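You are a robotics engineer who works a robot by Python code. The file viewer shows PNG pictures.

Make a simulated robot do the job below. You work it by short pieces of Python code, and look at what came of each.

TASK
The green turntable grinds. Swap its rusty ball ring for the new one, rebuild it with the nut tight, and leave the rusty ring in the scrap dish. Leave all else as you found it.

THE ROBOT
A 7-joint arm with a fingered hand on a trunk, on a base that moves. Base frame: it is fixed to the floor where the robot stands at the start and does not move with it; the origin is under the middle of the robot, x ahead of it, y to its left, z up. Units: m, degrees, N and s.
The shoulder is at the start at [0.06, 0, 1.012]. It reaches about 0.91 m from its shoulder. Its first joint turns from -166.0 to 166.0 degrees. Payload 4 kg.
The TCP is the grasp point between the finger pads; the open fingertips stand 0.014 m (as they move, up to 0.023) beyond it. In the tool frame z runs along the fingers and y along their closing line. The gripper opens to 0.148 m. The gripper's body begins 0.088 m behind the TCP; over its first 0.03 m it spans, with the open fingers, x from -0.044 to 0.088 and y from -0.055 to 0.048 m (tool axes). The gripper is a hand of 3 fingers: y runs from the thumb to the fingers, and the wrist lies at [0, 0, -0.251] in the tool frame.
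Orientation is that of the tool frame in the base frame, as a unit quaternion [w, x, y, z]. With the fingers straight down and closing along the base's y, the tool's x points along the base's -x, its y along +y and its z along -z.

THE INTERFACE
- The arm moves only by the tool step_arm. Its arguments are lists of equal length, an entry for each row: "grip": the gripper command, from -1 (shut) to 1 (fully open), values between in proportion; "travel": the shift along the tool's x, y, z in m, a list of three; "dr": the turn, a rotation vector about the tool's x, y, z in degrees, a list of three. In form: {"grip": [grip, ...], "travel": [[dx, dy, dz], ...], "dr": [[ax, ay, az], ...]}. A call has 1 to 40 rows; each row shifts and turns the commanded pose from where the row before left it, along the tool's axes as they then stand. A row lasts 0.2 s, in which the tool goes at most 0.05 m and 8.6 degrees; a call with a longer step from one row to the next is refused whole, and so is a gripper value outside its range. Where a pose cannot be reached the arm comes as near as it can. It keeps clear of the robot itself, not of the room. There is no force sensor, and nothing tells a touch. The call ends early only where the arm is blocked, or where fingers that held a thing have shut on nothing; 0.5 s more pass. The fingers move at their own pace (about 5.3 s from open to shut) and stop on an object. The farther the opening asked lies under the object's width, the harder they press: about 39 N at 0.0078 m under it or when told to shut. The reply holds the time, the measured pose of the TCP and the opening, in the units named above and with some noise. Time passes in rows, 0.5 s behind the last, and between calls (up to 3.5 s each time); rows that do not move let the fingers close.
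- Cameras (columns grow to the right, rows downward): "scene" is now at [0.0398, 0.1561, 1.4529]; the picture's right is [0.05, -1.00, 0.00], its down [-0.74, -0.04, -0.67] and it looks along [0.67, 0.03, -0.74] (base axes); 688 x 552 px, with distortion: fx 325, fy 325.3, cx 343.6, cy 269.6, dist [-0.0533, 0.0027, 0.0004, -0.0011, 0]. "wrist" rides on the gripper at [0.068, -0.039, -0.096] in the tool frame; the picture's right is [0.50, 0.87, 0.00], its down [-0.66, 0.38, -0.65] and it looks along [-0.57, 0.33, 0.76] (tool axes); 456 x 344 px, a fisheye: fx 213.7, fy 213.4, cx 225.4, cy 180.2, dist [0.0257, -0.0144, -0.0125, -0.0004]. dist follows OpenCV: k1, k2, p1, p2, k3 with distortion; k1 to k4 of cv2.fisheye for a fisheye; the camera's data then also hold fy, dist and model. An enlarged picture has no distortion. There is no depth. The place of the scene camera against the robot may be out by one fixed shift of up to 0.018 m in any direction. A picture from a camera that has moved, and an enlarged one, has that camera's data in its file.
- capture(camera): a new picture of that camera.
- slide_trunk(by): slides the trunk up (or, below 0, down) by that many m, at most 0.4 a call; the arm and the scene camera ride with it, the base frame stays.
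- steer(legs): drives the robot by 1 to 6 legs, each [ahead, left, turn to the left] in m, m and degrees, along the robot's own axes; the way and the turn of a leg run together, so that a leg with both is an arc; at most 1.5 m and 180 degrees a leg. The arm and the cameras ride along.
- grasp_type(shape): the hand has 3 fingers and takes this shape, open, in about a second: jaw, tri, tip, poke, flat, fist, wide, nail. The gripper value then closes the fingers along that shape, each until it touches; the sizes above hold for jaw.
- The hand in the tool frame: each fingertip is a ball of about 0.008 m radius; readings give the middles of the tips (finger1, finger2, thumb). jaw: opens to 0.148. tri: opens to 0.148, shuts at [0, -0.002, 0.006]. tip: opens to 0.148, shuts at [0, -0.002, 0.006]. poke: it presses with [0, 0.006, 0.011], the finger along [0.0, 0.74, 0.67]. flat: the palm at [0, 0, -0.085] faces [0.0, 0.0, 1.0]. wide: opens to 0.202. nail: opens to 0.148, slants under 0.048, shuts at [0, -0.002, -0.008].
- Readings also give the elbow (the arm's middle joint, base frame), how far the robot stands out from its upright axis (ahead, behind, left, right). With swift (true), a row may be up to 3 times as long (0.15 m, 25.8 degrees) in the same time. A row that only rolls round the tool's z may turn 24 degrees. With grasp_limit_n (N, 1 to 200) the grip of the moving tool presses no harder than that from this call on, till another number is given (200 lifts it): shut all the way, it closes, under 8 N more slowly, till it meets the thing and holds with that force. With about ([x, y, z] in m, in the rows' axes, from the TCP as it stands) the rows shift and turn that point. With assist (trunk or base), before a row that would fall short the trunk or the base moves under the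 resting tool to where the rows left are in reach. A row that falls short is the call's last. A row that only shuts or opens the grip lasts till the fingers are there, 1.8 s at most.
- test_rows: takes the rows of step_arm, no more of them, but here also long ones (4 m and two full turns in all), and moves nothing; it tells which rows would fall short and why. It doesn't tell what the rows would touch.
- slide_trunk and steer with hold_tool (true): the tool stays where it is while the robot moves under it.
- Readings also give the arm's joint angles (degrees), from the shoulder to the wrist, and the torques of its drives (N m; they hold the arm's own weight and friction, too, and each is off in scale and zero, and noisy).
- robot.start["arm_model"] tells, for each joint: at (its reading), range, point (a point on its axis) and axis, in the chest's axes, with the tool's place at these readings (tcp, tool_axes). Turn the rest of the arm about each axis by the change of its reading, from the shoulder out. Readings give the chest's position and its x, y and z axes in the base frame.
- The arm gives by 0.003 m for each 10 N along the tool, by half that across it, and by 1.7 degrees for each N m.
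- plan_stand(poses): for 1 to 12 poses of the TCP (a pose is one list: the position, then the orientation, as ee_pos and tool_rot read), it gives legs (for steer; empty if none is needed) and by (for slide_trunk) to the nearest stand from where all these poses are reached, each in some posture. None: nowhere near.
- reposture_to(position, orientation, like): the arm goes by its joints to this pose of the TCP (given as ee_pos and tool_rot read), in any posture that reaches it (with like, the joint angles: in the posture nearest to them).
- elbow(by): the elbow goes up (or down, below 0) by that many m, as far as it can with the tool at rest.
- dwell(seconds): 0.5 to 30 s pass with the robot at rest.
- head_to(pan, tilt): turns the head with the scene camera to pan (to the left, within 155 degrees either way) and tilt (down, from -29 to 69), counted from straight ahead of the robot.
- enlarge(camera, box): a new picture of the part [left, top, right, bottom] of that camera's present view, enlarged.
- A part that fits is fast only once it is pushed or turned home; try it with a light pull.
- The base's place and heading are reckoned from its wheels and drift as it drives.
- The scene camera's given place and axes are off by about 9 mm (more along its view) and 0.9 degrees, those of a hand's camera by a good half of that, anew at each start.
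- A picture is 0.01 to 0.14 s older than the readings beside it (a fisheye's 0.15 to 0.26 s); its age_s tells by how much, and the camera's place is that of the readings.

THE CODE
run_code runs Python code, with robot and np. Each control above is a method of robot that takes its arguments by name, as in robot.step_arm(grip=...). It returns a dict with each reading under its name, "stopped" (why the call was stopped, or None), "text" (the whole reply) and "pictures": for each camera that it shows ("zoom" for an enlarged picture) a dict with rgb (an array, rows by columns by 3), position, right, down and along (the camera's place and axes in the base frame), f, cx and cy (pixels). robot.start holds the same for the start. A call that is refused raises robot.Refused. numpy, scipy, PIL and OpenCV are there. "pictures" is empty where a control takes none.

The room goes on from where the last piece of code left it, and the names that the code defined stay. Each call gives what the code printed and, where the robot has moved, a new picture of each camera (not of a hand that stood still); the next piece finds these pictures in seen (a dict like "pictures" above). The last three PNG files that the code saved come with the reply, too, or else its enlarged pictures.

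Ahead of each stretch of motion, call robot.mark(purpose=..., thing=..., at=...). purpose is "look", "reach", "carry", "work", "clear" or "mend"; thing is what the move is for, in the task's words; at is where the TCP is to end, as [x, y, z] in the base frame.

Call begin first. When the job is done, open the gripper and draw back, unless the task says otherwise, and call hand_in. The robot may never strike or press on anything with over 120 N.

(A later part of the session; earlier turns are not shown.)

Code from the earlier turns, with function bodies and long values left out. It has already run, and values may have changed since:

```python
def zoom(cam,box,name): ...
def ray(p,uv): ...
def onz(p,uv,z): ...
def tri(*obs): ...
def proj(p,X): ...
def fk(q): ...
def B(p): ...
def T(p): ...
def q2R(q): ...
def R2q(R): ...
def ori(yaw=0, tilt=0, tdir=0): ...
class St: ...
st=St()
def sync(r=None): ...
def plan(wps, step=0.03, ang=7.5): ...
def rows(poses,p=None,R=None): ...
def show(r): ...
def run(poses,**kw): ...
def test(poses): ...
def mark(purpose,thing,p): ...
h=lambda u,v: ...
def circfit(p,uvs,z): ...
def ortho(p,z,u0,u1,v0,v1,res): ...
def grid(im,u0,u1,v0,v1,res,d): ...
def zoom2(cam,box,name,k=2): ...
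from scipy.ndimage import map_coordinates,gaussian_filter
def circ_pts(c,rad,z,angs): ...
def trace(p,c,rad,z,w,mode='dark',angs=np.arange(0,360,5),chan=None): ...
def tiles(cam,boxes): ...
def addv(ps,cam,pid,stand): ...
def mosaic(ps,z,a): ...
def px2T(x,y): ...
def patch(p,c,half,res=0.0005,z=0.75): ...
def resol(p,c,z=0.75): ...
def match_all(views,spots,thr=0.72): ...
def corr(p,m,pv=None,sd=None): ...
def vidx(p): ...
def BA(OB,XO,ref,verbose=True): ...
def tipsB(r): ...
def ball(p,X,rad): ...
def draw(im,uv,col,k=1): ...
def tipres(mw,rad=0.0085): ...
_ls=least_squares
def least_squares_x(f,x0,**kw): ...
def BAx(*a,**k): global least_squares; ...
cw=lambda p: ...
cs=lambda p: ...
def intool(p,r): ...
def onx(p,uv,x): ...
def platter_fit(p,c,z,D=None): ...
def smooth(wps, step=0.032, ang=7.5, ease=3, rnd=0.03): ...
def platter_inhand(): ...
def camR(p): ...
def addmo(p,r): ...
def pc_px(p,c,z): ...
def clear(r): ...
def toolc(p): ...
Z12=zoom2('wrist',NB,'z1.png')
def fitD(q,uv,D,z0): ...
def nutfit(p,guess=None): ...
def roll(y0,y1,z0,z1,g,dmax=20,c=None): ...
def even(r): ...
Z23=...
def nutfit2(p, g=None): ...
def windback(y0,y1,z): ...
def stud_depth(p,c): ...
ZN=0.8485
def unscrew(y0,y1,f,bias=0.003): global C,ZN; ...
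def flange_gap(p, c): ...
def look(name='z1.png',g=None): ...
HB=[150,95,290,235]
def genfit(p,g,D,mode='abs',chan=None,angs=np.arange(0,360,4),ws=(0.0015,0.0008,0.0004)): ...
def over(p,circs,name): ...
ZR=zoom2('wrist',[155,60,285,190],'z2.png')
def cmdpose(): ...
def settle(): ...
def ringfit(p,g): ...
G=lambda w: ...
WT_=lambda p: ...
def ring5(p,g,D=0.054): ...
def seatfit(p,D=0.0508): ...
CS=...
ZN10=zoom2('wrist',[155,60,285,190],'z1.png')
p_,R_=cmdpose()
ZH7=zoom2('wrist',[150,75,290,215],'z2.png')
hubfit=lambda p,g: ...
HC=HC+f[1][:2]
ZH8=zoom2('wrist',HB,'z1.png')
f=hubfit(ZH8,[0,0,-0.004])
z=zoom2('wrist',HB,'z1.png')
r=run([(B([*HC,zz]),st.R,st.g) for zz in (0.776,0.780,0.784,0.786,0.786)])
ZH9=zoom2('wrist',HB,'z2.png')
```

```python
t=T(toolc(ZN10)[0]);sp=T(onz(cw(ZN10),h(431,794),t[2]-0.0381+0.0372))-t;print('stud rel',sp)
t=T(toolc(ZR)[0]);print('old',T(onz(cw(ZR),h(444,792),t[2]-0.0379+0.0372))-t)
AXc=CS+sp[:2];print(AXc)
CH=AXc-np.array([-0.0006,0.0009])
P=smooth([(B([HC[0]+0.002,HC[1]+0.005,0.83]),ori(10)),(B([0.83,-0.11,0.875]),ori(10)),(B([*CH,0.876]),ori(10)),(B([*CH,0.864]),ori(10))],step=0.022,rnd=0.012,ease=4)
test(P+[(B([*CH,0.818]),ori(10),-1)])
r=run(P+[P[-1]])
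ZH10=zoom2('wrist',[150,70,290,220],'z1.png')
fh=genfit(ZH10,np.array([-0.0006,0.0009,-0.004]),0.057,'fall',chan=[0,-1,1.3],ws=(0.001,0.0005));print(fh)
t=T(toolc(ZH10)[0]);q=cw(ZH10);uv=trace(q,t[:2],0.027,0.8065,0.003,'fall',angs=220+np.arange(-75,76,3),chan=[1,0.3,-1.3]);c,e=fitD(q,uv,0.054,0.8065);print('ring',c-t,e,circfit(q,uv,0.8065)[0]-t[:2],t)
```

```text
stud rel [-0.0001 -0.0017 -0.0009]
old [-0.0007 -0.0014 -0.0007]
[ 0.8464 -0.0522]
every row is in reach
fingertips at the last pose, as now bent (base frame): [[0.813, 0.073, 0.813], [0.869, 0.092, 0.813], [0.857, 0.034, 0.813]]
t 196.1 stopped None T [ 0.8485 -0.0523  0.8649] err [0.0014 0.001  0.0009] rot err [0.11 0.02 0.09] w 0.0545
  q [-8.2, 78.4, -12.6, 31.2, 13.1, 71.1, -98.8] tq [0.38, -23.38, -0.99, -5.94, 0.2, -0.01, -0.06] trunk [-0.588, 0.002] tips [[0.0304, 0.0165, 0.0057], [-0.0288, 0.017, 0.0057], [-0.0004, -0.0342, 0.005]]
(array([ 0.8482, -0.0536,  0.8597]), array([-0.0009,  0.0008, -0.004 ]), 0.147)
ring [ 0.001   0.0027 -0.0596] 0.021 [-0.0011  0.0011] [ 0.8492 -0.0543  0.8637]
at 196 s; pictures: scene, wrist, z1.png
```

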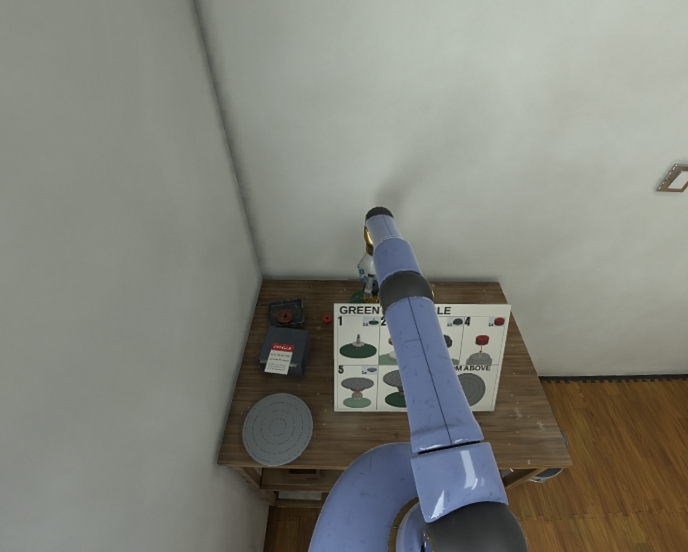

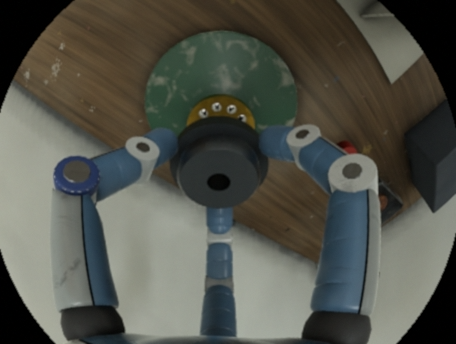

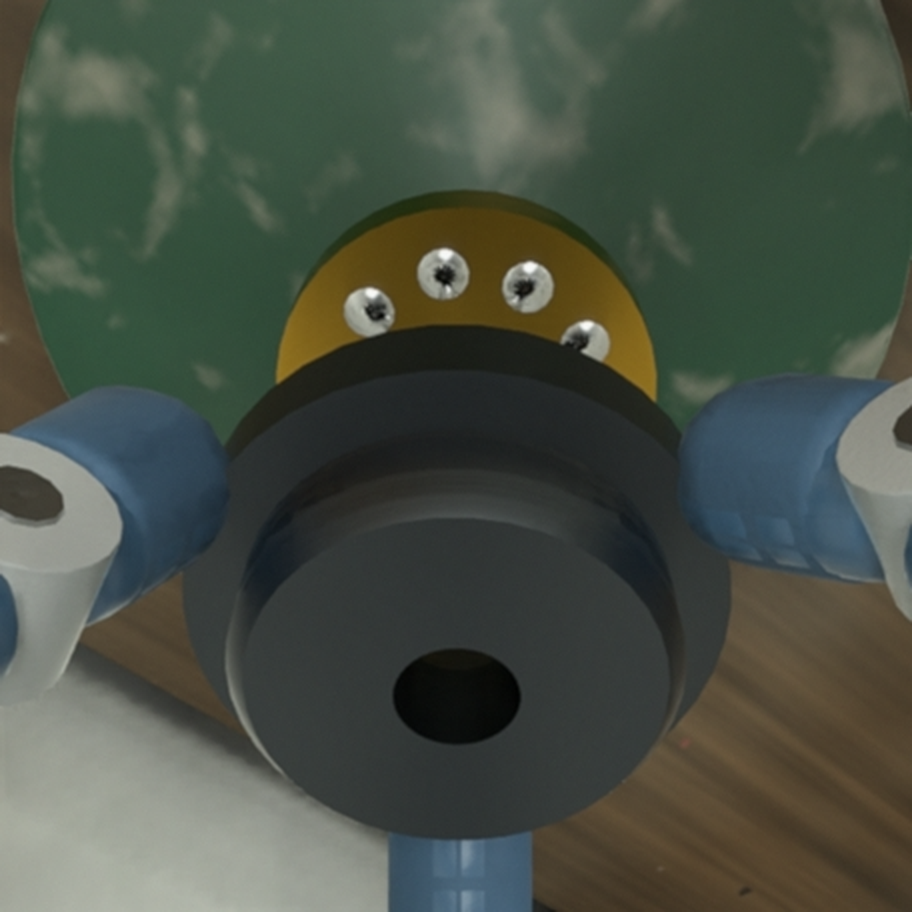

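```python
r=run(plan([(B([*CH,0.836]),None,None,0.0035)]))
z=zoom2('wrist',HB,'z1.png');fh=genfit(z,np.array([-0.0006,0.0009,-0.004]),0.057,'fall',chan=[0,-1,1.3],ws=(0.001,0.0005));print(fh)
if r['ee_pos'][2]<0.838 and r['joint torques'][3]<-5 and abs(fh[1][2]+0.004)<0.0015:
    r=run(plan([(B([*CH,0.824]),None,None,0.004),(B([*CH,0.8195]),None,None,0.0016)]))
    ZH11=zoom2('wrist',HB,'z2.png');print(genfit(ZH11,np.array([-0.0006,0.0009,-0.004]),0.057,'fall',chan=[0,-1,1.3],ws=(0.001,0.0005)))
```

```text
t 198.1 stopped None T [ 0.849  -0.0532  0.8353] err [ 0.002   0.0002 -0.0007] rot err [0.11 0.02 0.09] w 0.0537
  q [-7.9, 82.0, -12.2, 28.8, 13.0, 69.9, -98.5] tq [0.61, -23.53, -1.28, -5.99, -0.01, -0.19, 0.02] trunk [-0.588, 0.002] tips [[0.03, 0.0177, 0.0062], [-0.029, 0.0152, 0.0066], [-0.0004, -0.0342, 0.005]]
(array([ 0.8476, -0.0524,  0.8302]), array([-0.0004,  0.001 , -0.0045]), 0.153)
t 199.5 stopped None T [ 0.8482 -0.0539  0.8217] err [ 0.0013 -0.0007  0.0022] rot err [ 0.13 -0.1   0.09] w 0.0553
  q [-7.6, 84.3, -12.0, 26.5, 12.9, 69.7, -98.2] tq [0.66, -17.88, -0.99, -4.04, 0.04, 0.02, 0.03] trunk [-0.588, 0.002] tips [[0.0295, 0.0162, 0.0053], [-0.0298, 0.0164, 0.0056], [-0.0004, -0.0342, 0.005]]
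(array([ 0.8472, -0.0522,  0.8194]), array([-0.0007,  0.0008, -0.0035]), 0.099)
at 199 s; pictures: scene, wrist, z1.png, z2.png
```

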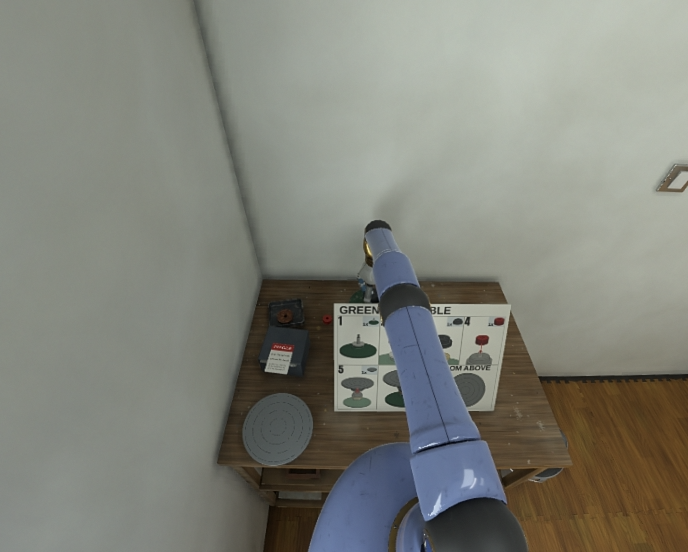

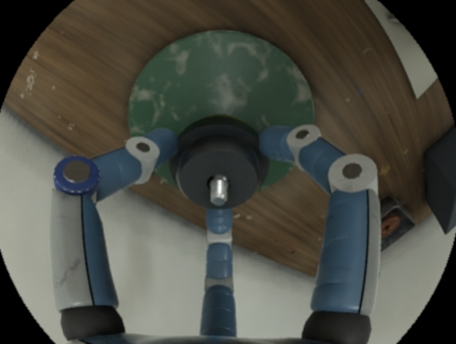

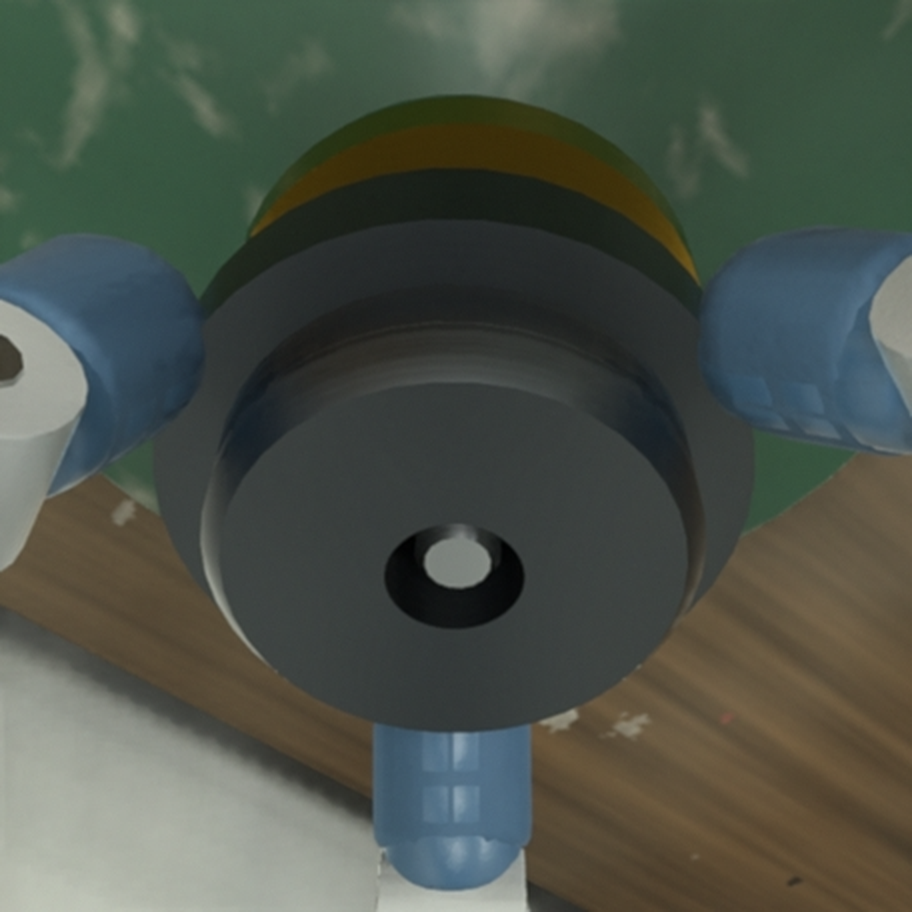

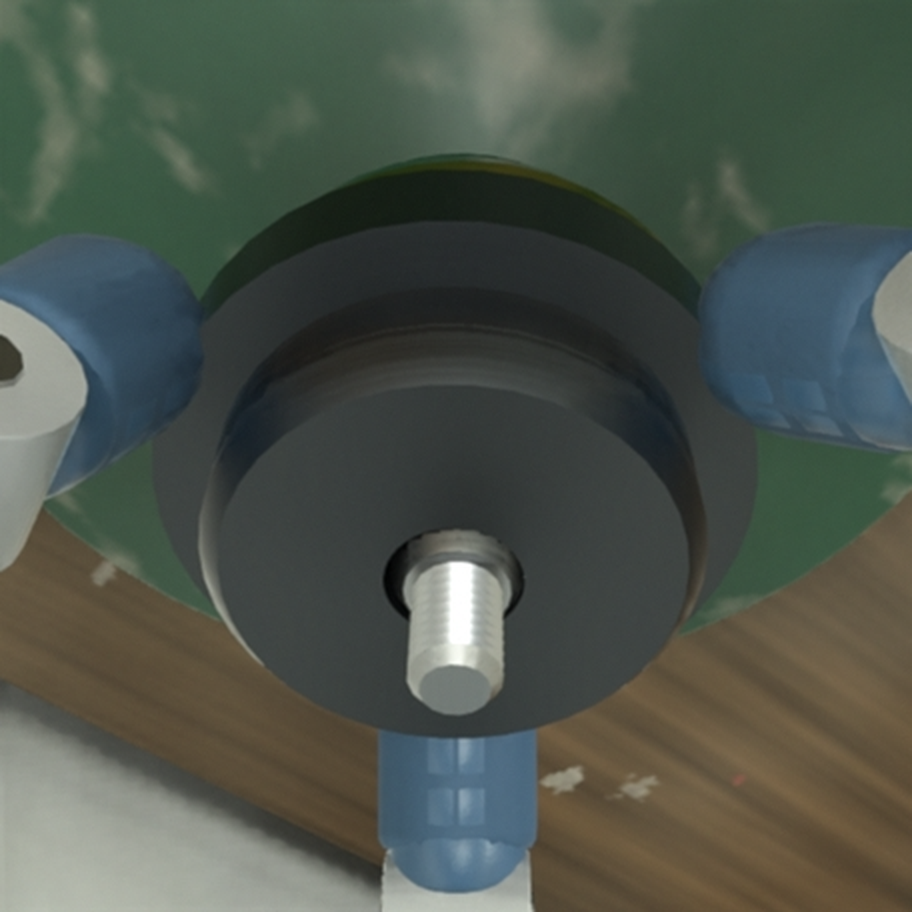

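```python
mark('clear','hub',B([*CH,0.862]))
r=run([(B([*CH,0.8215]),st.R,st.g),(B([*CH,0.8215]),st.R,G(0.068))]+smooth([(B([*CH,0.862]),ori(25),G(0.068))],step=0.014,ease=2))
ZH12=zoom2('wrist',[160,60,280,180],'z1.png');cmd12=T(st.p)
NC=np.array([0.7885,0.0905]);mark('reach','nut',B([*NC,0.775]))
P=smooth([(B([CH[0]-0.005,CH[1]+0.015,0.874]),ori(35),G(0.042)),(B([NC[0]+0.005,NC[1]-0.012,0.855]),ori(68)),(B([*NC,0.83]),ori(75)),(B([*NC,0.797]),ori(78))],step=0.022,rnd=0.015,ease=3)
test(P+[(B([*NC,0.772]),ori(78),-1)]);r=run(P);print(clear(r))
z=zoom2('wrist',[165,80,275,190],'z2.png');f=nutfit(z);print(f)
```

```text
t 202.4 stopped None T [ 0.8486 -0.0537  0.8614] err [ 0.0017 -0.0004 -0.0006] rot err [0.04 0.25 0.  ] w 0.0678
  q [-7.4, 78.9, -10.0, 30.2, 10.5, 71.6, -113.0] tq [0.29, -22.05, -0.78, -6.12, 0.11, 0.1, 0.02] trunk [-0.588, 0.002] tips [[0.0365, 0.0203, 0.0047], [-0.0361, 0.0202, 0.0049], [0.0, -0.0408, 0.005]]
every row is in reach
fingertips at the last pose, as now bent (base frame): [[0.746, 0.166, 0.767], [0.751, 0.238, 0.767], [0.81, 0.198, 0.767]]
t 205.5 stopped None T [0.7899 0.0901 0.7973] err [ 0.0014 -0.0002  0.0003] rot err [-0.08  0.08 -0.07] w 0.0414
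  q [-19.4, 76.6, -2.2, 46.5, 2.7, 56.9, -150.5] tq [0.09, -21.54, -0.65, -5.62, 0.06, 0.02, 0.02] trunk [-0.588, 0.002] tips [[0.025, 0.0145, 0.0059], [-0.0243, 0.0149, 0.0063], [-0.0003, -0.0289, 0.0057]]
0.062
(array([0.7891, 0.0905, 0.7733]), array([-0.0013,  0.0006, -0.0231]), 0.016)
at 205 s; pictures: scene, wrist, z1.png, z2.png
```

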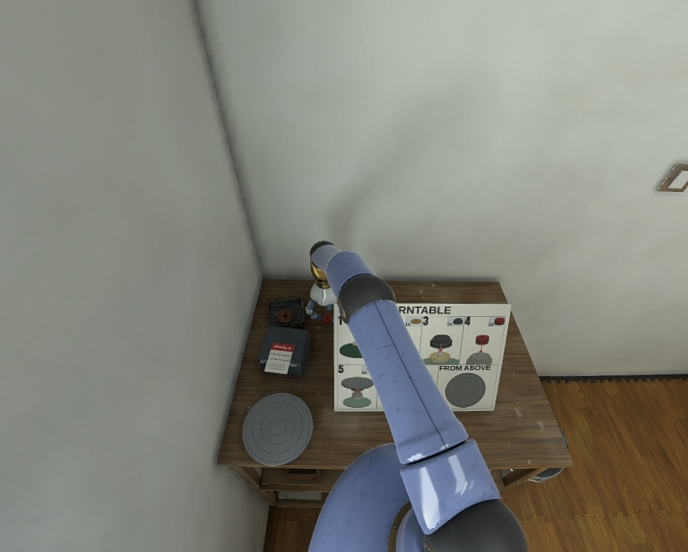

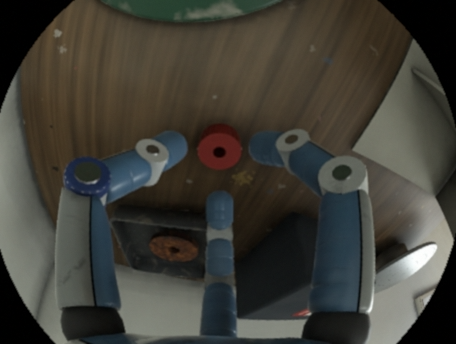

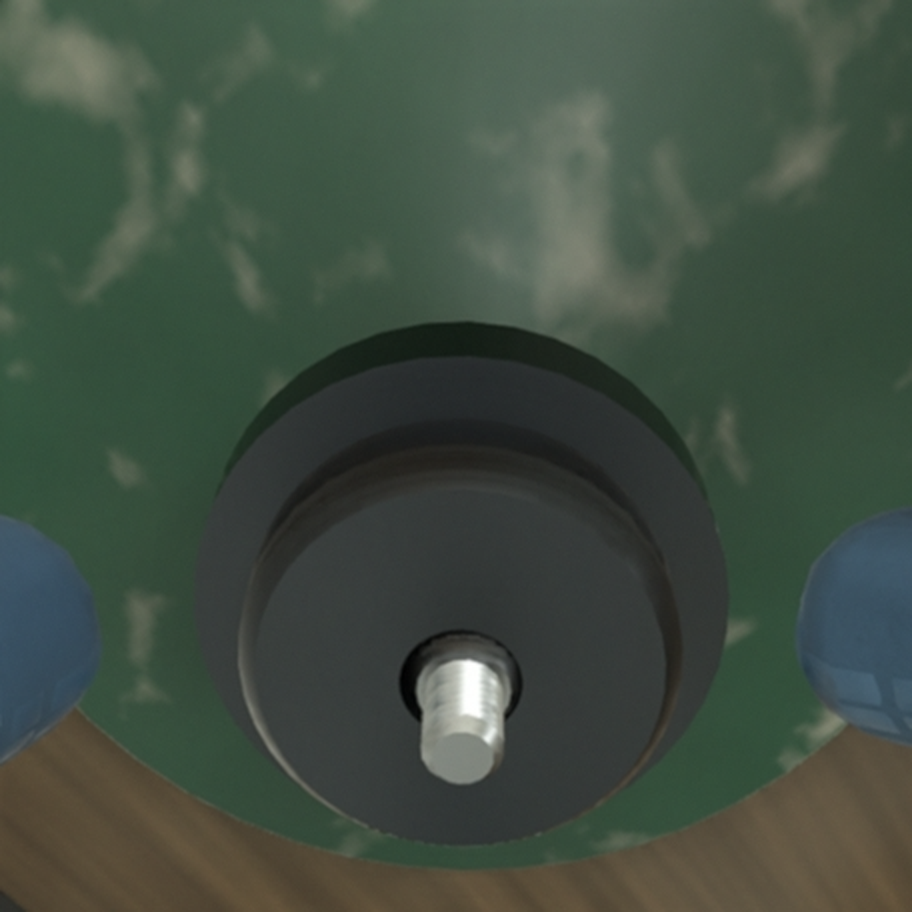

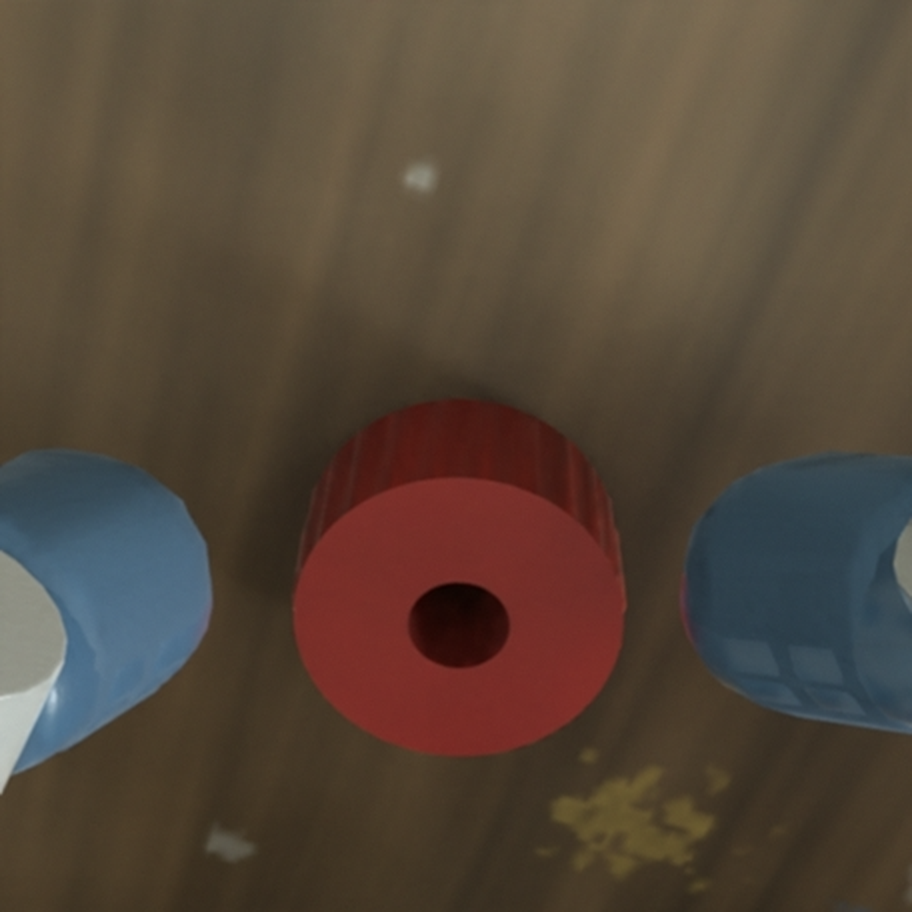

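```python
t=T(toolc(ZH12)[0]);q=cw(ZH12)
c,e=fitD(q,np.array([h(*u) for u in [(195,595),(729,595),(463,356),(280,428),(645,428)]]),0.057,0.817);sp=T(onz(q,h(463,757),c[2]+0.0262))-t;print(c-t,sp);AXc=cmd12[:2]+sp[:2];print('axis cmd',AXc,'stud top cmd',cmd12[2]+sp[2])
NC=NC+f[1][:2]+[0.0003,-0.0005]
r=run(smooth([(B([*NC,0.7755]),ori(78),G(0.038))],step=0.008,ease=2))
z,f,d=look('z1.png')
NC=NC+f[1][:2]*0.8
r=run([(B([*NC,0.7755]),st.R,G(0.035)),(B([*NC,0.7755]),st.R,G(0.025))],grasp_limit_n=7)
def nut5(p):
    q=cw(p);t,R=toolc(p);c=nutfit2(p)[0];o=q['position'];hd=np.degrees(np.arctan2(*(T(o)-c)[[1,0]]))
    top=trace(q,c[:2],0.014,c[2],0.0008,'abs',chan=[1,-0.4,-0.4],angs=np.arange(0,360,3))
    bot=trace(q,c[:2],0.014,c[2]-0.014,0.0015,'fall',chan=[1,-0.5,-0.5],angs=hd+np.arange(-32,33,2))
    rt_=np.array([ray(q,u)[1] for u in top]);rb=np.array([ray(q,u)[1] for u in bot])
    def f(x):
        n=np.array([x[3],x[4],1.]);n/=np.linalg.norm(n);out=[]
        for rays,c in ((rt_,x[:3]),(rb,x[:3]-0.014*n)):
            X=o+rays*(((c-o)@n)/(rays@n))[:,None];out.append(np.linalg.norm(X-c,axis=1)-0.014)
        return np.concatenate(out)
    s=_ls(f,np.r_[B(c),0,0],loss='cauchy',f_scale=5e-5,x_scale=[1e-3]*3+[0.05]*2);x=s.x
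    return T(x[:3]-t),np.degrees(T([x[3],x[4],0])[:2]),round(float(np.median(abs(s.fun)))*1000,3)
print('refs',nut5(Z12),nut5(Z23),nut5(z))
mark('carry','nut',B([*AXc,0.85]))
if even(r):
    P=smooth([(B([*NC,0.80]),ori(78)),(B([NC[0]+0.005,NC[1]-0.012,0.85]),ori(78)),(B([0.835,-0.02,0.877]),ori(78)),(B([*AXc,0.876]),ori(78)),(B([*AXc,0.863]),ori(78))],step=0.022,rnd=0.012,ease=4)
    r=run(P+[P[-1]])
    ZA=zoom2('wrist',[160,80,280,200],'z2.png');print(nut5(ZA));print(genfit(ZA,np.array([0,0,-0.045]),0.057,'fall',chan=[0,-1,1.3],angs=288+np.arange(-85,86,3),ws=(0.003,0.001,0.0005)),T(toolc(ZA)[0]))
```

```text
[-0.0005  0.0014 -0.0424] [-0.0015  0.0004 -0.0162]
axis cmd [ 0.8455 -0.0527] stud top cmd 0.8458367762805789
t 206.7 stopped None T [0.7892 0.0906 0.7749] err [ 0.0018  0.0002 -0.0006] rot err [-0.16  0.17 -0.15] w 0.039
  q [-19.4, 79.5, -2.0, 44.6, 2.4, 56.1, -150.3] tq [0.27, -22.13, -0.44, -5.34, 0.15, -0.05, 0.0] trunk [-0.588, 0.002] tips [[0.0234, 0.0133, 0.0057], [-0.0231, 0.013, 0.0061], [0.0001, -0.0263, 0.0062]]
nut (array([0.7898, 0.0913, 0.7714]), array([-0.0001,  0.0011, -0.0044]), 0.013) stud depth 0.009 gap 0.02706
t 208.2 stopped None T [0.7875 0.0912 0.7752] err [ 0.0001 -0.0002 -0.0003] rot err [-0.08  0.08 -0.15] w 0.027
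  q [-19.5, 79.4, -2.0, 44.9, 2.4, 55.9, -150.2] tq [0.05, -21.77, -0.36, -5.61, 0.14, 0.01, -0.02] trunk [-0.588, 0.002] tips [[0.017, 0.0099, 0.0047], [-0.0172, 0.0086, 0.0049], [0.0, -0.0201, 0.0046]]
refs (array([-0.0019,  0.0015, -0.0015]), array([0.0129, 0.1827]), 0.021) (array([-0.0005,  0.001 , -0.0003]), array([-0.0429,  0.1609]), 0.027) (array([-0.0001,  0.0011, -0.0045]), array([ 0.0332, -0.0636]), 0.012)
t 211.6 stopped None T [ 0.8467 -0.054   0.8632] err [ 0.0014 -0.0012  0.0002] rot err [-0.16  0.17 -0.15] w 0.0269
  q [-4.9, 77.5, -0.1, 32.4, 0.1, 70.3, -163.1] tq [-0.23, -22.54, -0.45, -5.72, 0.14, -0.04, 0.02] trunk [-0.588, 0.002] tips [[0.0165, 0.009, 0.0046], [-0.0154, 0.0088, 0.0054], [0.0, -0.0201, 0.0046]]
(array([-0.0002,  0.001 , -0.0014]), array([-0.2519, -0.1685]), 0.026)
(array([ 0.8488, -0.0533,  0.8167]), array([ 0.0004,  0.0004, -0.0456]), 0.043) [ 0.8484 -0.0537  0.8623]
at 212 s; pictures: scene, wrist, z1.png, z2.png
```

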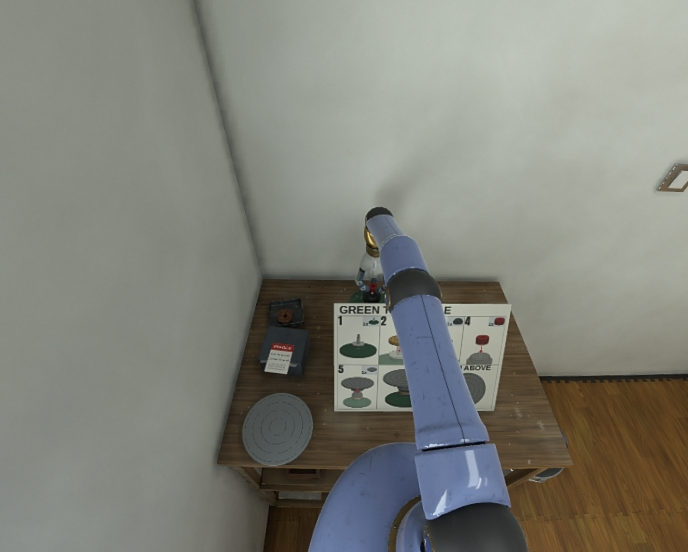

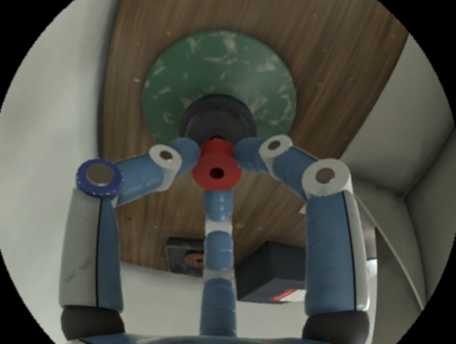

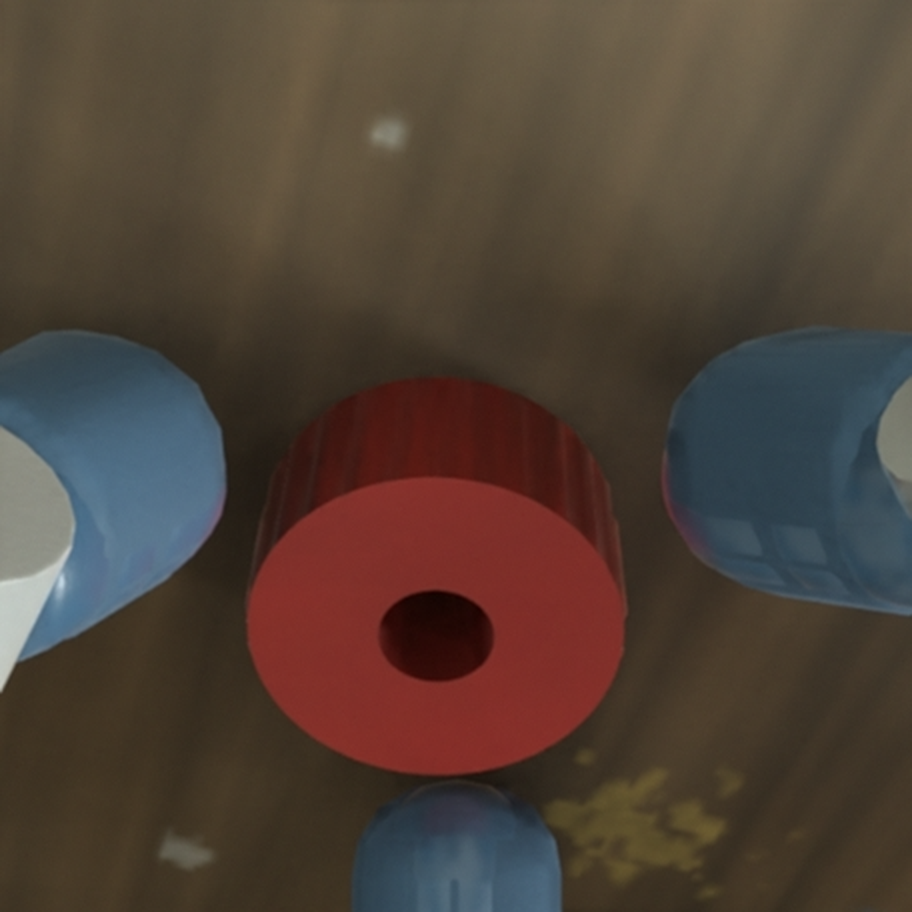

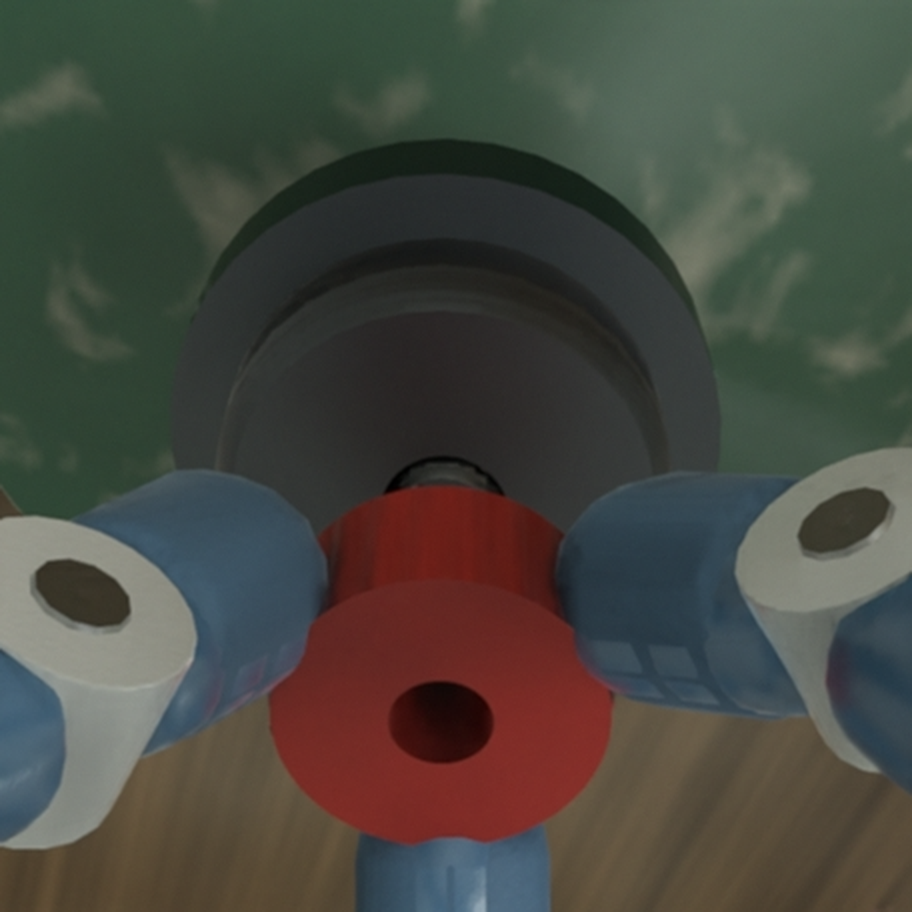

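```python
gf=lambda p,zz,hd: genfit(p,np.array([0,0,zz]),0.057,'fall',chan=[0,-1,1.3],angs=hd+np.arange(-70,71,2),ws=(0.003,0.001,0.0005))
for p,zz in ((Z23,-0.029),(Z12,-0.029)):
    print(gf(p,zz,285 if p is Z23 else 320)[1]-nut5(p)[0])
b=gf(Z23,-0.029,285)[1]-nut5(Z23)[0]
d=gf(ZA,-0.045,288)[1]-nut5(ZA)[0]-b;print(d)
C=AXc+np.clip(d[:2],-0.001,0.001)*0.7
r=run(plan([(B([*C,0.862]),None,None,0.001),(B([*C,0.851]),None,None,0.0016)]))
z,f,d=look('z1.png');print(nut5(z))
```

```text
[ 0.0006 -0.0011 -0.0264]
[ 0.0005 -0.0007 -0.0252]
[ 0.0001  0.0004 -0.0175]
t 213.6 stopped None T [ 0.8481 -0.0528  0.8513] err [ 0.0026 -0.0001  0.0003] rot err [-0.16  0.17 -0.15] w 0.027
  q [-5.0, 79.2, 0.0, 30.9, 0.0, 70.1, -163.0] tq [0.62, -23.09, -0.55, -6.29, -0.06, -0.5, 0.0] trunk [-0.588, 0.002] tips [[0.0165, 0.009, 0.0046], [-0.0154, 0.0088, 0.0054], [0.0, -0.0201, 0.0046]]
nut (array([ 0.8482, -0.0516,  0.8492]), array([-0.0003,  0.001 , -0.0013]), 0.032) stud depth 0.009 gap 0.03326
(array([-0.0004,  0.001 , -0.0013]), array([-0.2201, -0.1506]), 0.019)
at 214 s; pictures: scene, wrist, z1.png
```

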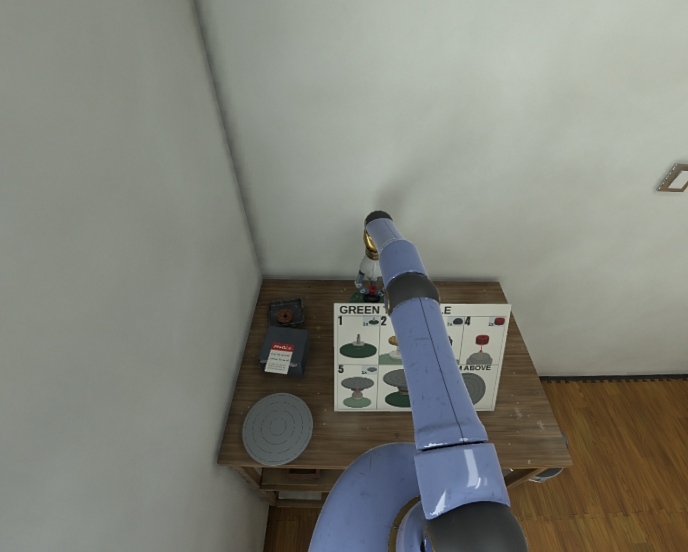

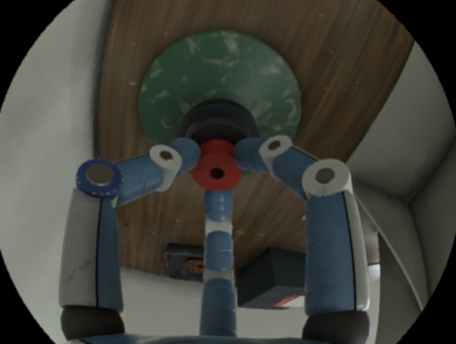

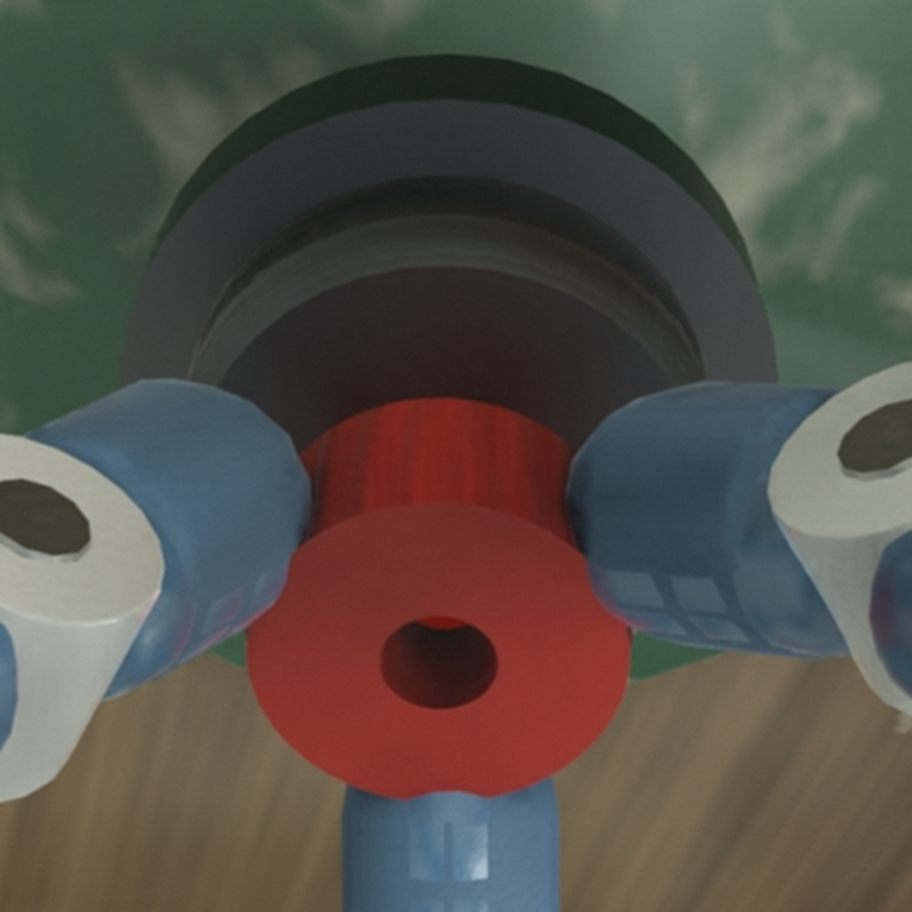

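```python
C=C+[-0.0007,0]
mark('work','nut',B([*C,0.847]))
r=run([(B([*C,0.8497]),st.R,st.g),(B([*C,0.8485]),st.R,st.g)]+roll(78,18,0.8485,0.8482,st.g,10))
def stud_depth(p,c):
    q=cw(p);g=gaussian_filter(p['rgb'].astype(float).sum(2)/2,0.7)
    dirn=c[:2]-T(q['position'])[:2];dirn/=np.linalg.norm(dirn)
    ds=np.arange(0.0008,0.0085,0.00002);uv=proj(q,B(np.c_[np.tile(c[:2]+0.003*dirn,(len(ds),1)),c[2]-ds]))
    s=sum(map_coordinates(g,[uv[:,1],uv[:,0]+k],order=3) for k in (-2,-1,0,1,2))/5;gr=np.gradient(s)
    return round(float(ds[np.argmax(gr)]),5) if gr.max()>0.35 else 0.009
print('before',stud_depth(z,f[0]),'tight ref',stud_depth(Z12,nutfit2(Z12)[0]))
z,f,d=look('z1.png');print(nut5(z))
if even(r):
    r=run(roll(18,-250,0.8482,0.8475,st.g,18));print(clear(r))
    z,f,d=look('z2.png');print(nut5(z))
```

```text
t 215.6 stopped None T [ 0.8465 -0.053   0.8515] err [ 0.0017 -0.0004  0.0033] rot err [ 0.3  -0.28  0.03] w 0.0279
  q [-6.8, 78.4, -6.7, 32.9, 7.3, 68.6, -105.3] tq [1.66, -18.88, -1.54, -4.11, -0.36, 0.58, 0.05] trunk [-0.588, 0.002] tips [[0.0165, 0.009, 0.0046], [-0.0163, 0.009, 0.0044], [0.0, -0.0201, 0.0046]]
before 0.00804 tight ref 0.00208
nut (array([ 0.8487, -0.0516,  0.8505]), array([ 0.0012,  0.0009, -0.0005]), 0.02) stud depth 0.00688 gap 0.0319
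(array([ 0.0012,  0.0009, -0.0005]), array([-0.0057,  0.0985]), 0.017)
t 219.1 stopped None T [ 0.8458 -0.0534  0.8496] err [ 0.0011 -0.0009  0.0021] rot err [-0.22 -0.14 -0.36] w 0.0279
  q [-15.3, 82.9, -41.3, 31.9, 43.0, 73.2, 154.3] tq [-1.16, -19.05, -2.11, -4.08, 0.53, 0.28, 0.02] trunk [-0.588, 0.002] tips [[0.0166, 0.0098, 0.0045], [-0.0163, 0.009, 0.0044], [0.0, -0.0201, 0.0046]]
0.091
nut (array([ 0.8467, -0.0535,  0.8489]), array([-0.0008,  0.0011, -0.0006]), 0.027) stud depth 0.00598 gap 0.03162
(array([-0.0006,  0.001 , -0.0004]), array([-0.2839,  0.0775]), 0.019)
at 219 s; pictures: scene, wrist, z1.png, z2.png
```

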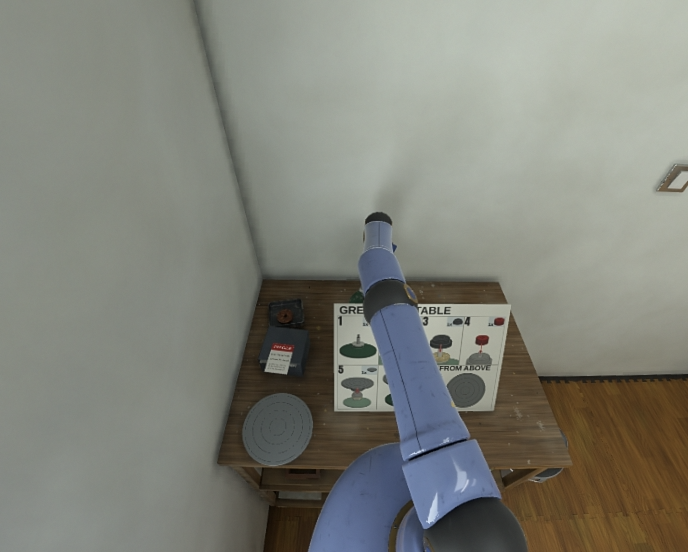

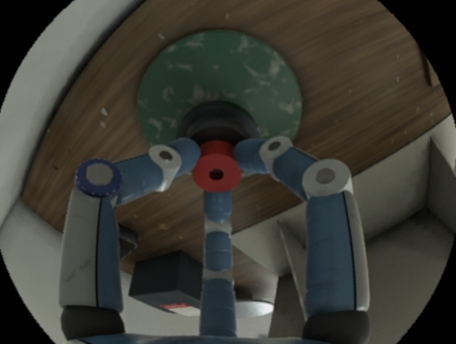

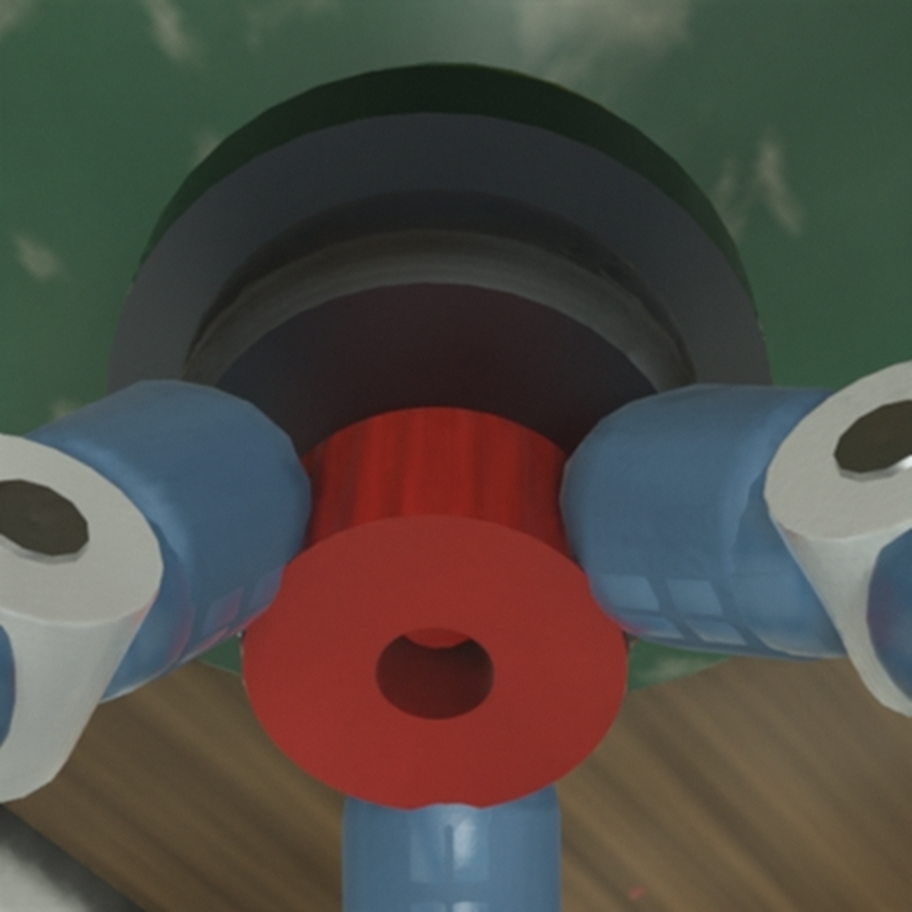

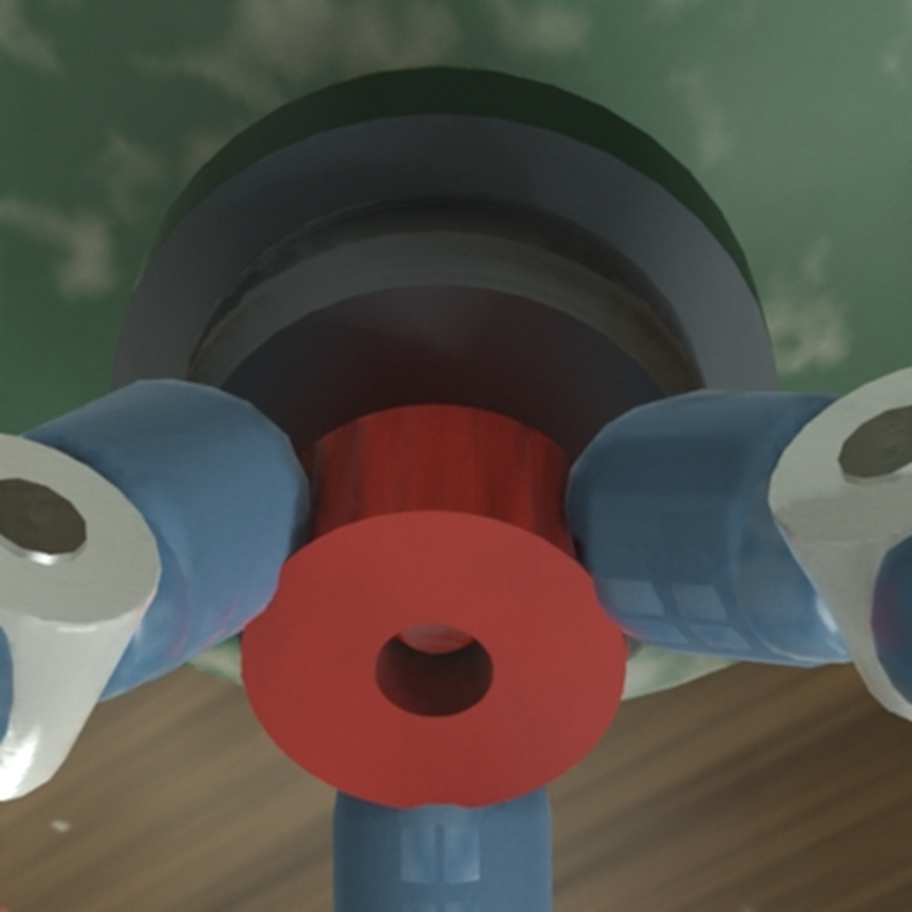

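```python
def screw(y0,y1,f,lim=7):
    global C,ZN
    C=C+f[1][:2]*0.6;ZN=ZN+0.6*(f[1][2]+0.0005)
    r=run([(B([*C,ZN]),st.R,G(0.035)),(B([*C,ZN]),st.R,G(0.025))],grasp_limit_n=lim)
    if not even(r): return
    dz=0.00125*(y1-y0)/360
    r=run(roll(y0,y1,ZN,ZN+dz,st.g,19));ZN+=dz
    return look('z2.png')
ZN=0.8495;C=C+[0.0002,-0.0002]
for k in range(2):
    z,f,d=windback(-250,80,ZN)
    if np.linalg.norm(f[1])>0.004: break
    o=screw(80,-250,f);print(C,ZN)
    if o is None or not even(st.r) or d-o[2]<0.0008: break
```

```text
t 223.9 stopped None T [ 0.8465 -0.0535  0.8516] err [ 0.0016 -0.0007  0.0021] rot err [ 0.16 -0.    0.12] w 0.0395
  q [-4.8, 79.1, -0.1, 32.3, 0.3, 68.6, -165.4] tq [0.56, -21.86, -0.2, -6.04, 0.15, 0.03, -0.01] trunk [-0.588, 0.002] tips [[0.024, 0.0139, 0.0067], [-0.0237, 0.0141, 0.006], [0.0001, -0.0265, 0.0048]]
clear 0.105
nut (array([ 0.8487, -0.0524,  0.8492]), array([ 0.0001,  0.0019, -0.001 ]), 0.02) stud depth 0.00598 gap 0.03168
t 225.8 stopped None T [ 0.8458 -0.0514  0.8525] err [0.0007 0.0002 0.0033] rot err [ 0.16 -0.   -0.04] w 0.0251
  q [-5.0, 79.2, -0.1, 31.9, 0.3, 68.9, -165.1] tq [-0.97, -20.63, 0.41, -5.02, 0.54, -0.04, 0.01] trunk [-0.592, -0.003] tips [[0.0164, 0.0102, 0.006], [-0.017, 0.009, 0.0049], [0.0002, -0.0218, 0.0062]]
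t 230.0 stopped None T [ 0.8466 -0.0534  0.8479] err [ 0.0018 -0.0017 -0.0002] rot err [ 0.16  0.04 -0.11] w 0.0244
  q [-14.6, 82.9, -38.4, 31.7, 40.3, 72.4, 154.8] tq [-0.67, -20.99, -1.88, -4.86, 0.36, 0.57, 0.09] trunk [-0.592, -0.003] tips [[0.0187, 0.011, 0.0061], [-0.018, 0.0097, 0.0066], [0.0002, -0.0218, 0.0062]]
nut (array([ 0.8463, -0.0531,  0.8471]), array([-0.0004, -0.0006, -0.0003]), 0.018) stud depth 0.00528 gap 0.03056
[ 0.8451 -0.0514] 0.8480511328365886
at 230 s; pictures: scene, wrist, z1.png, z2.png
```

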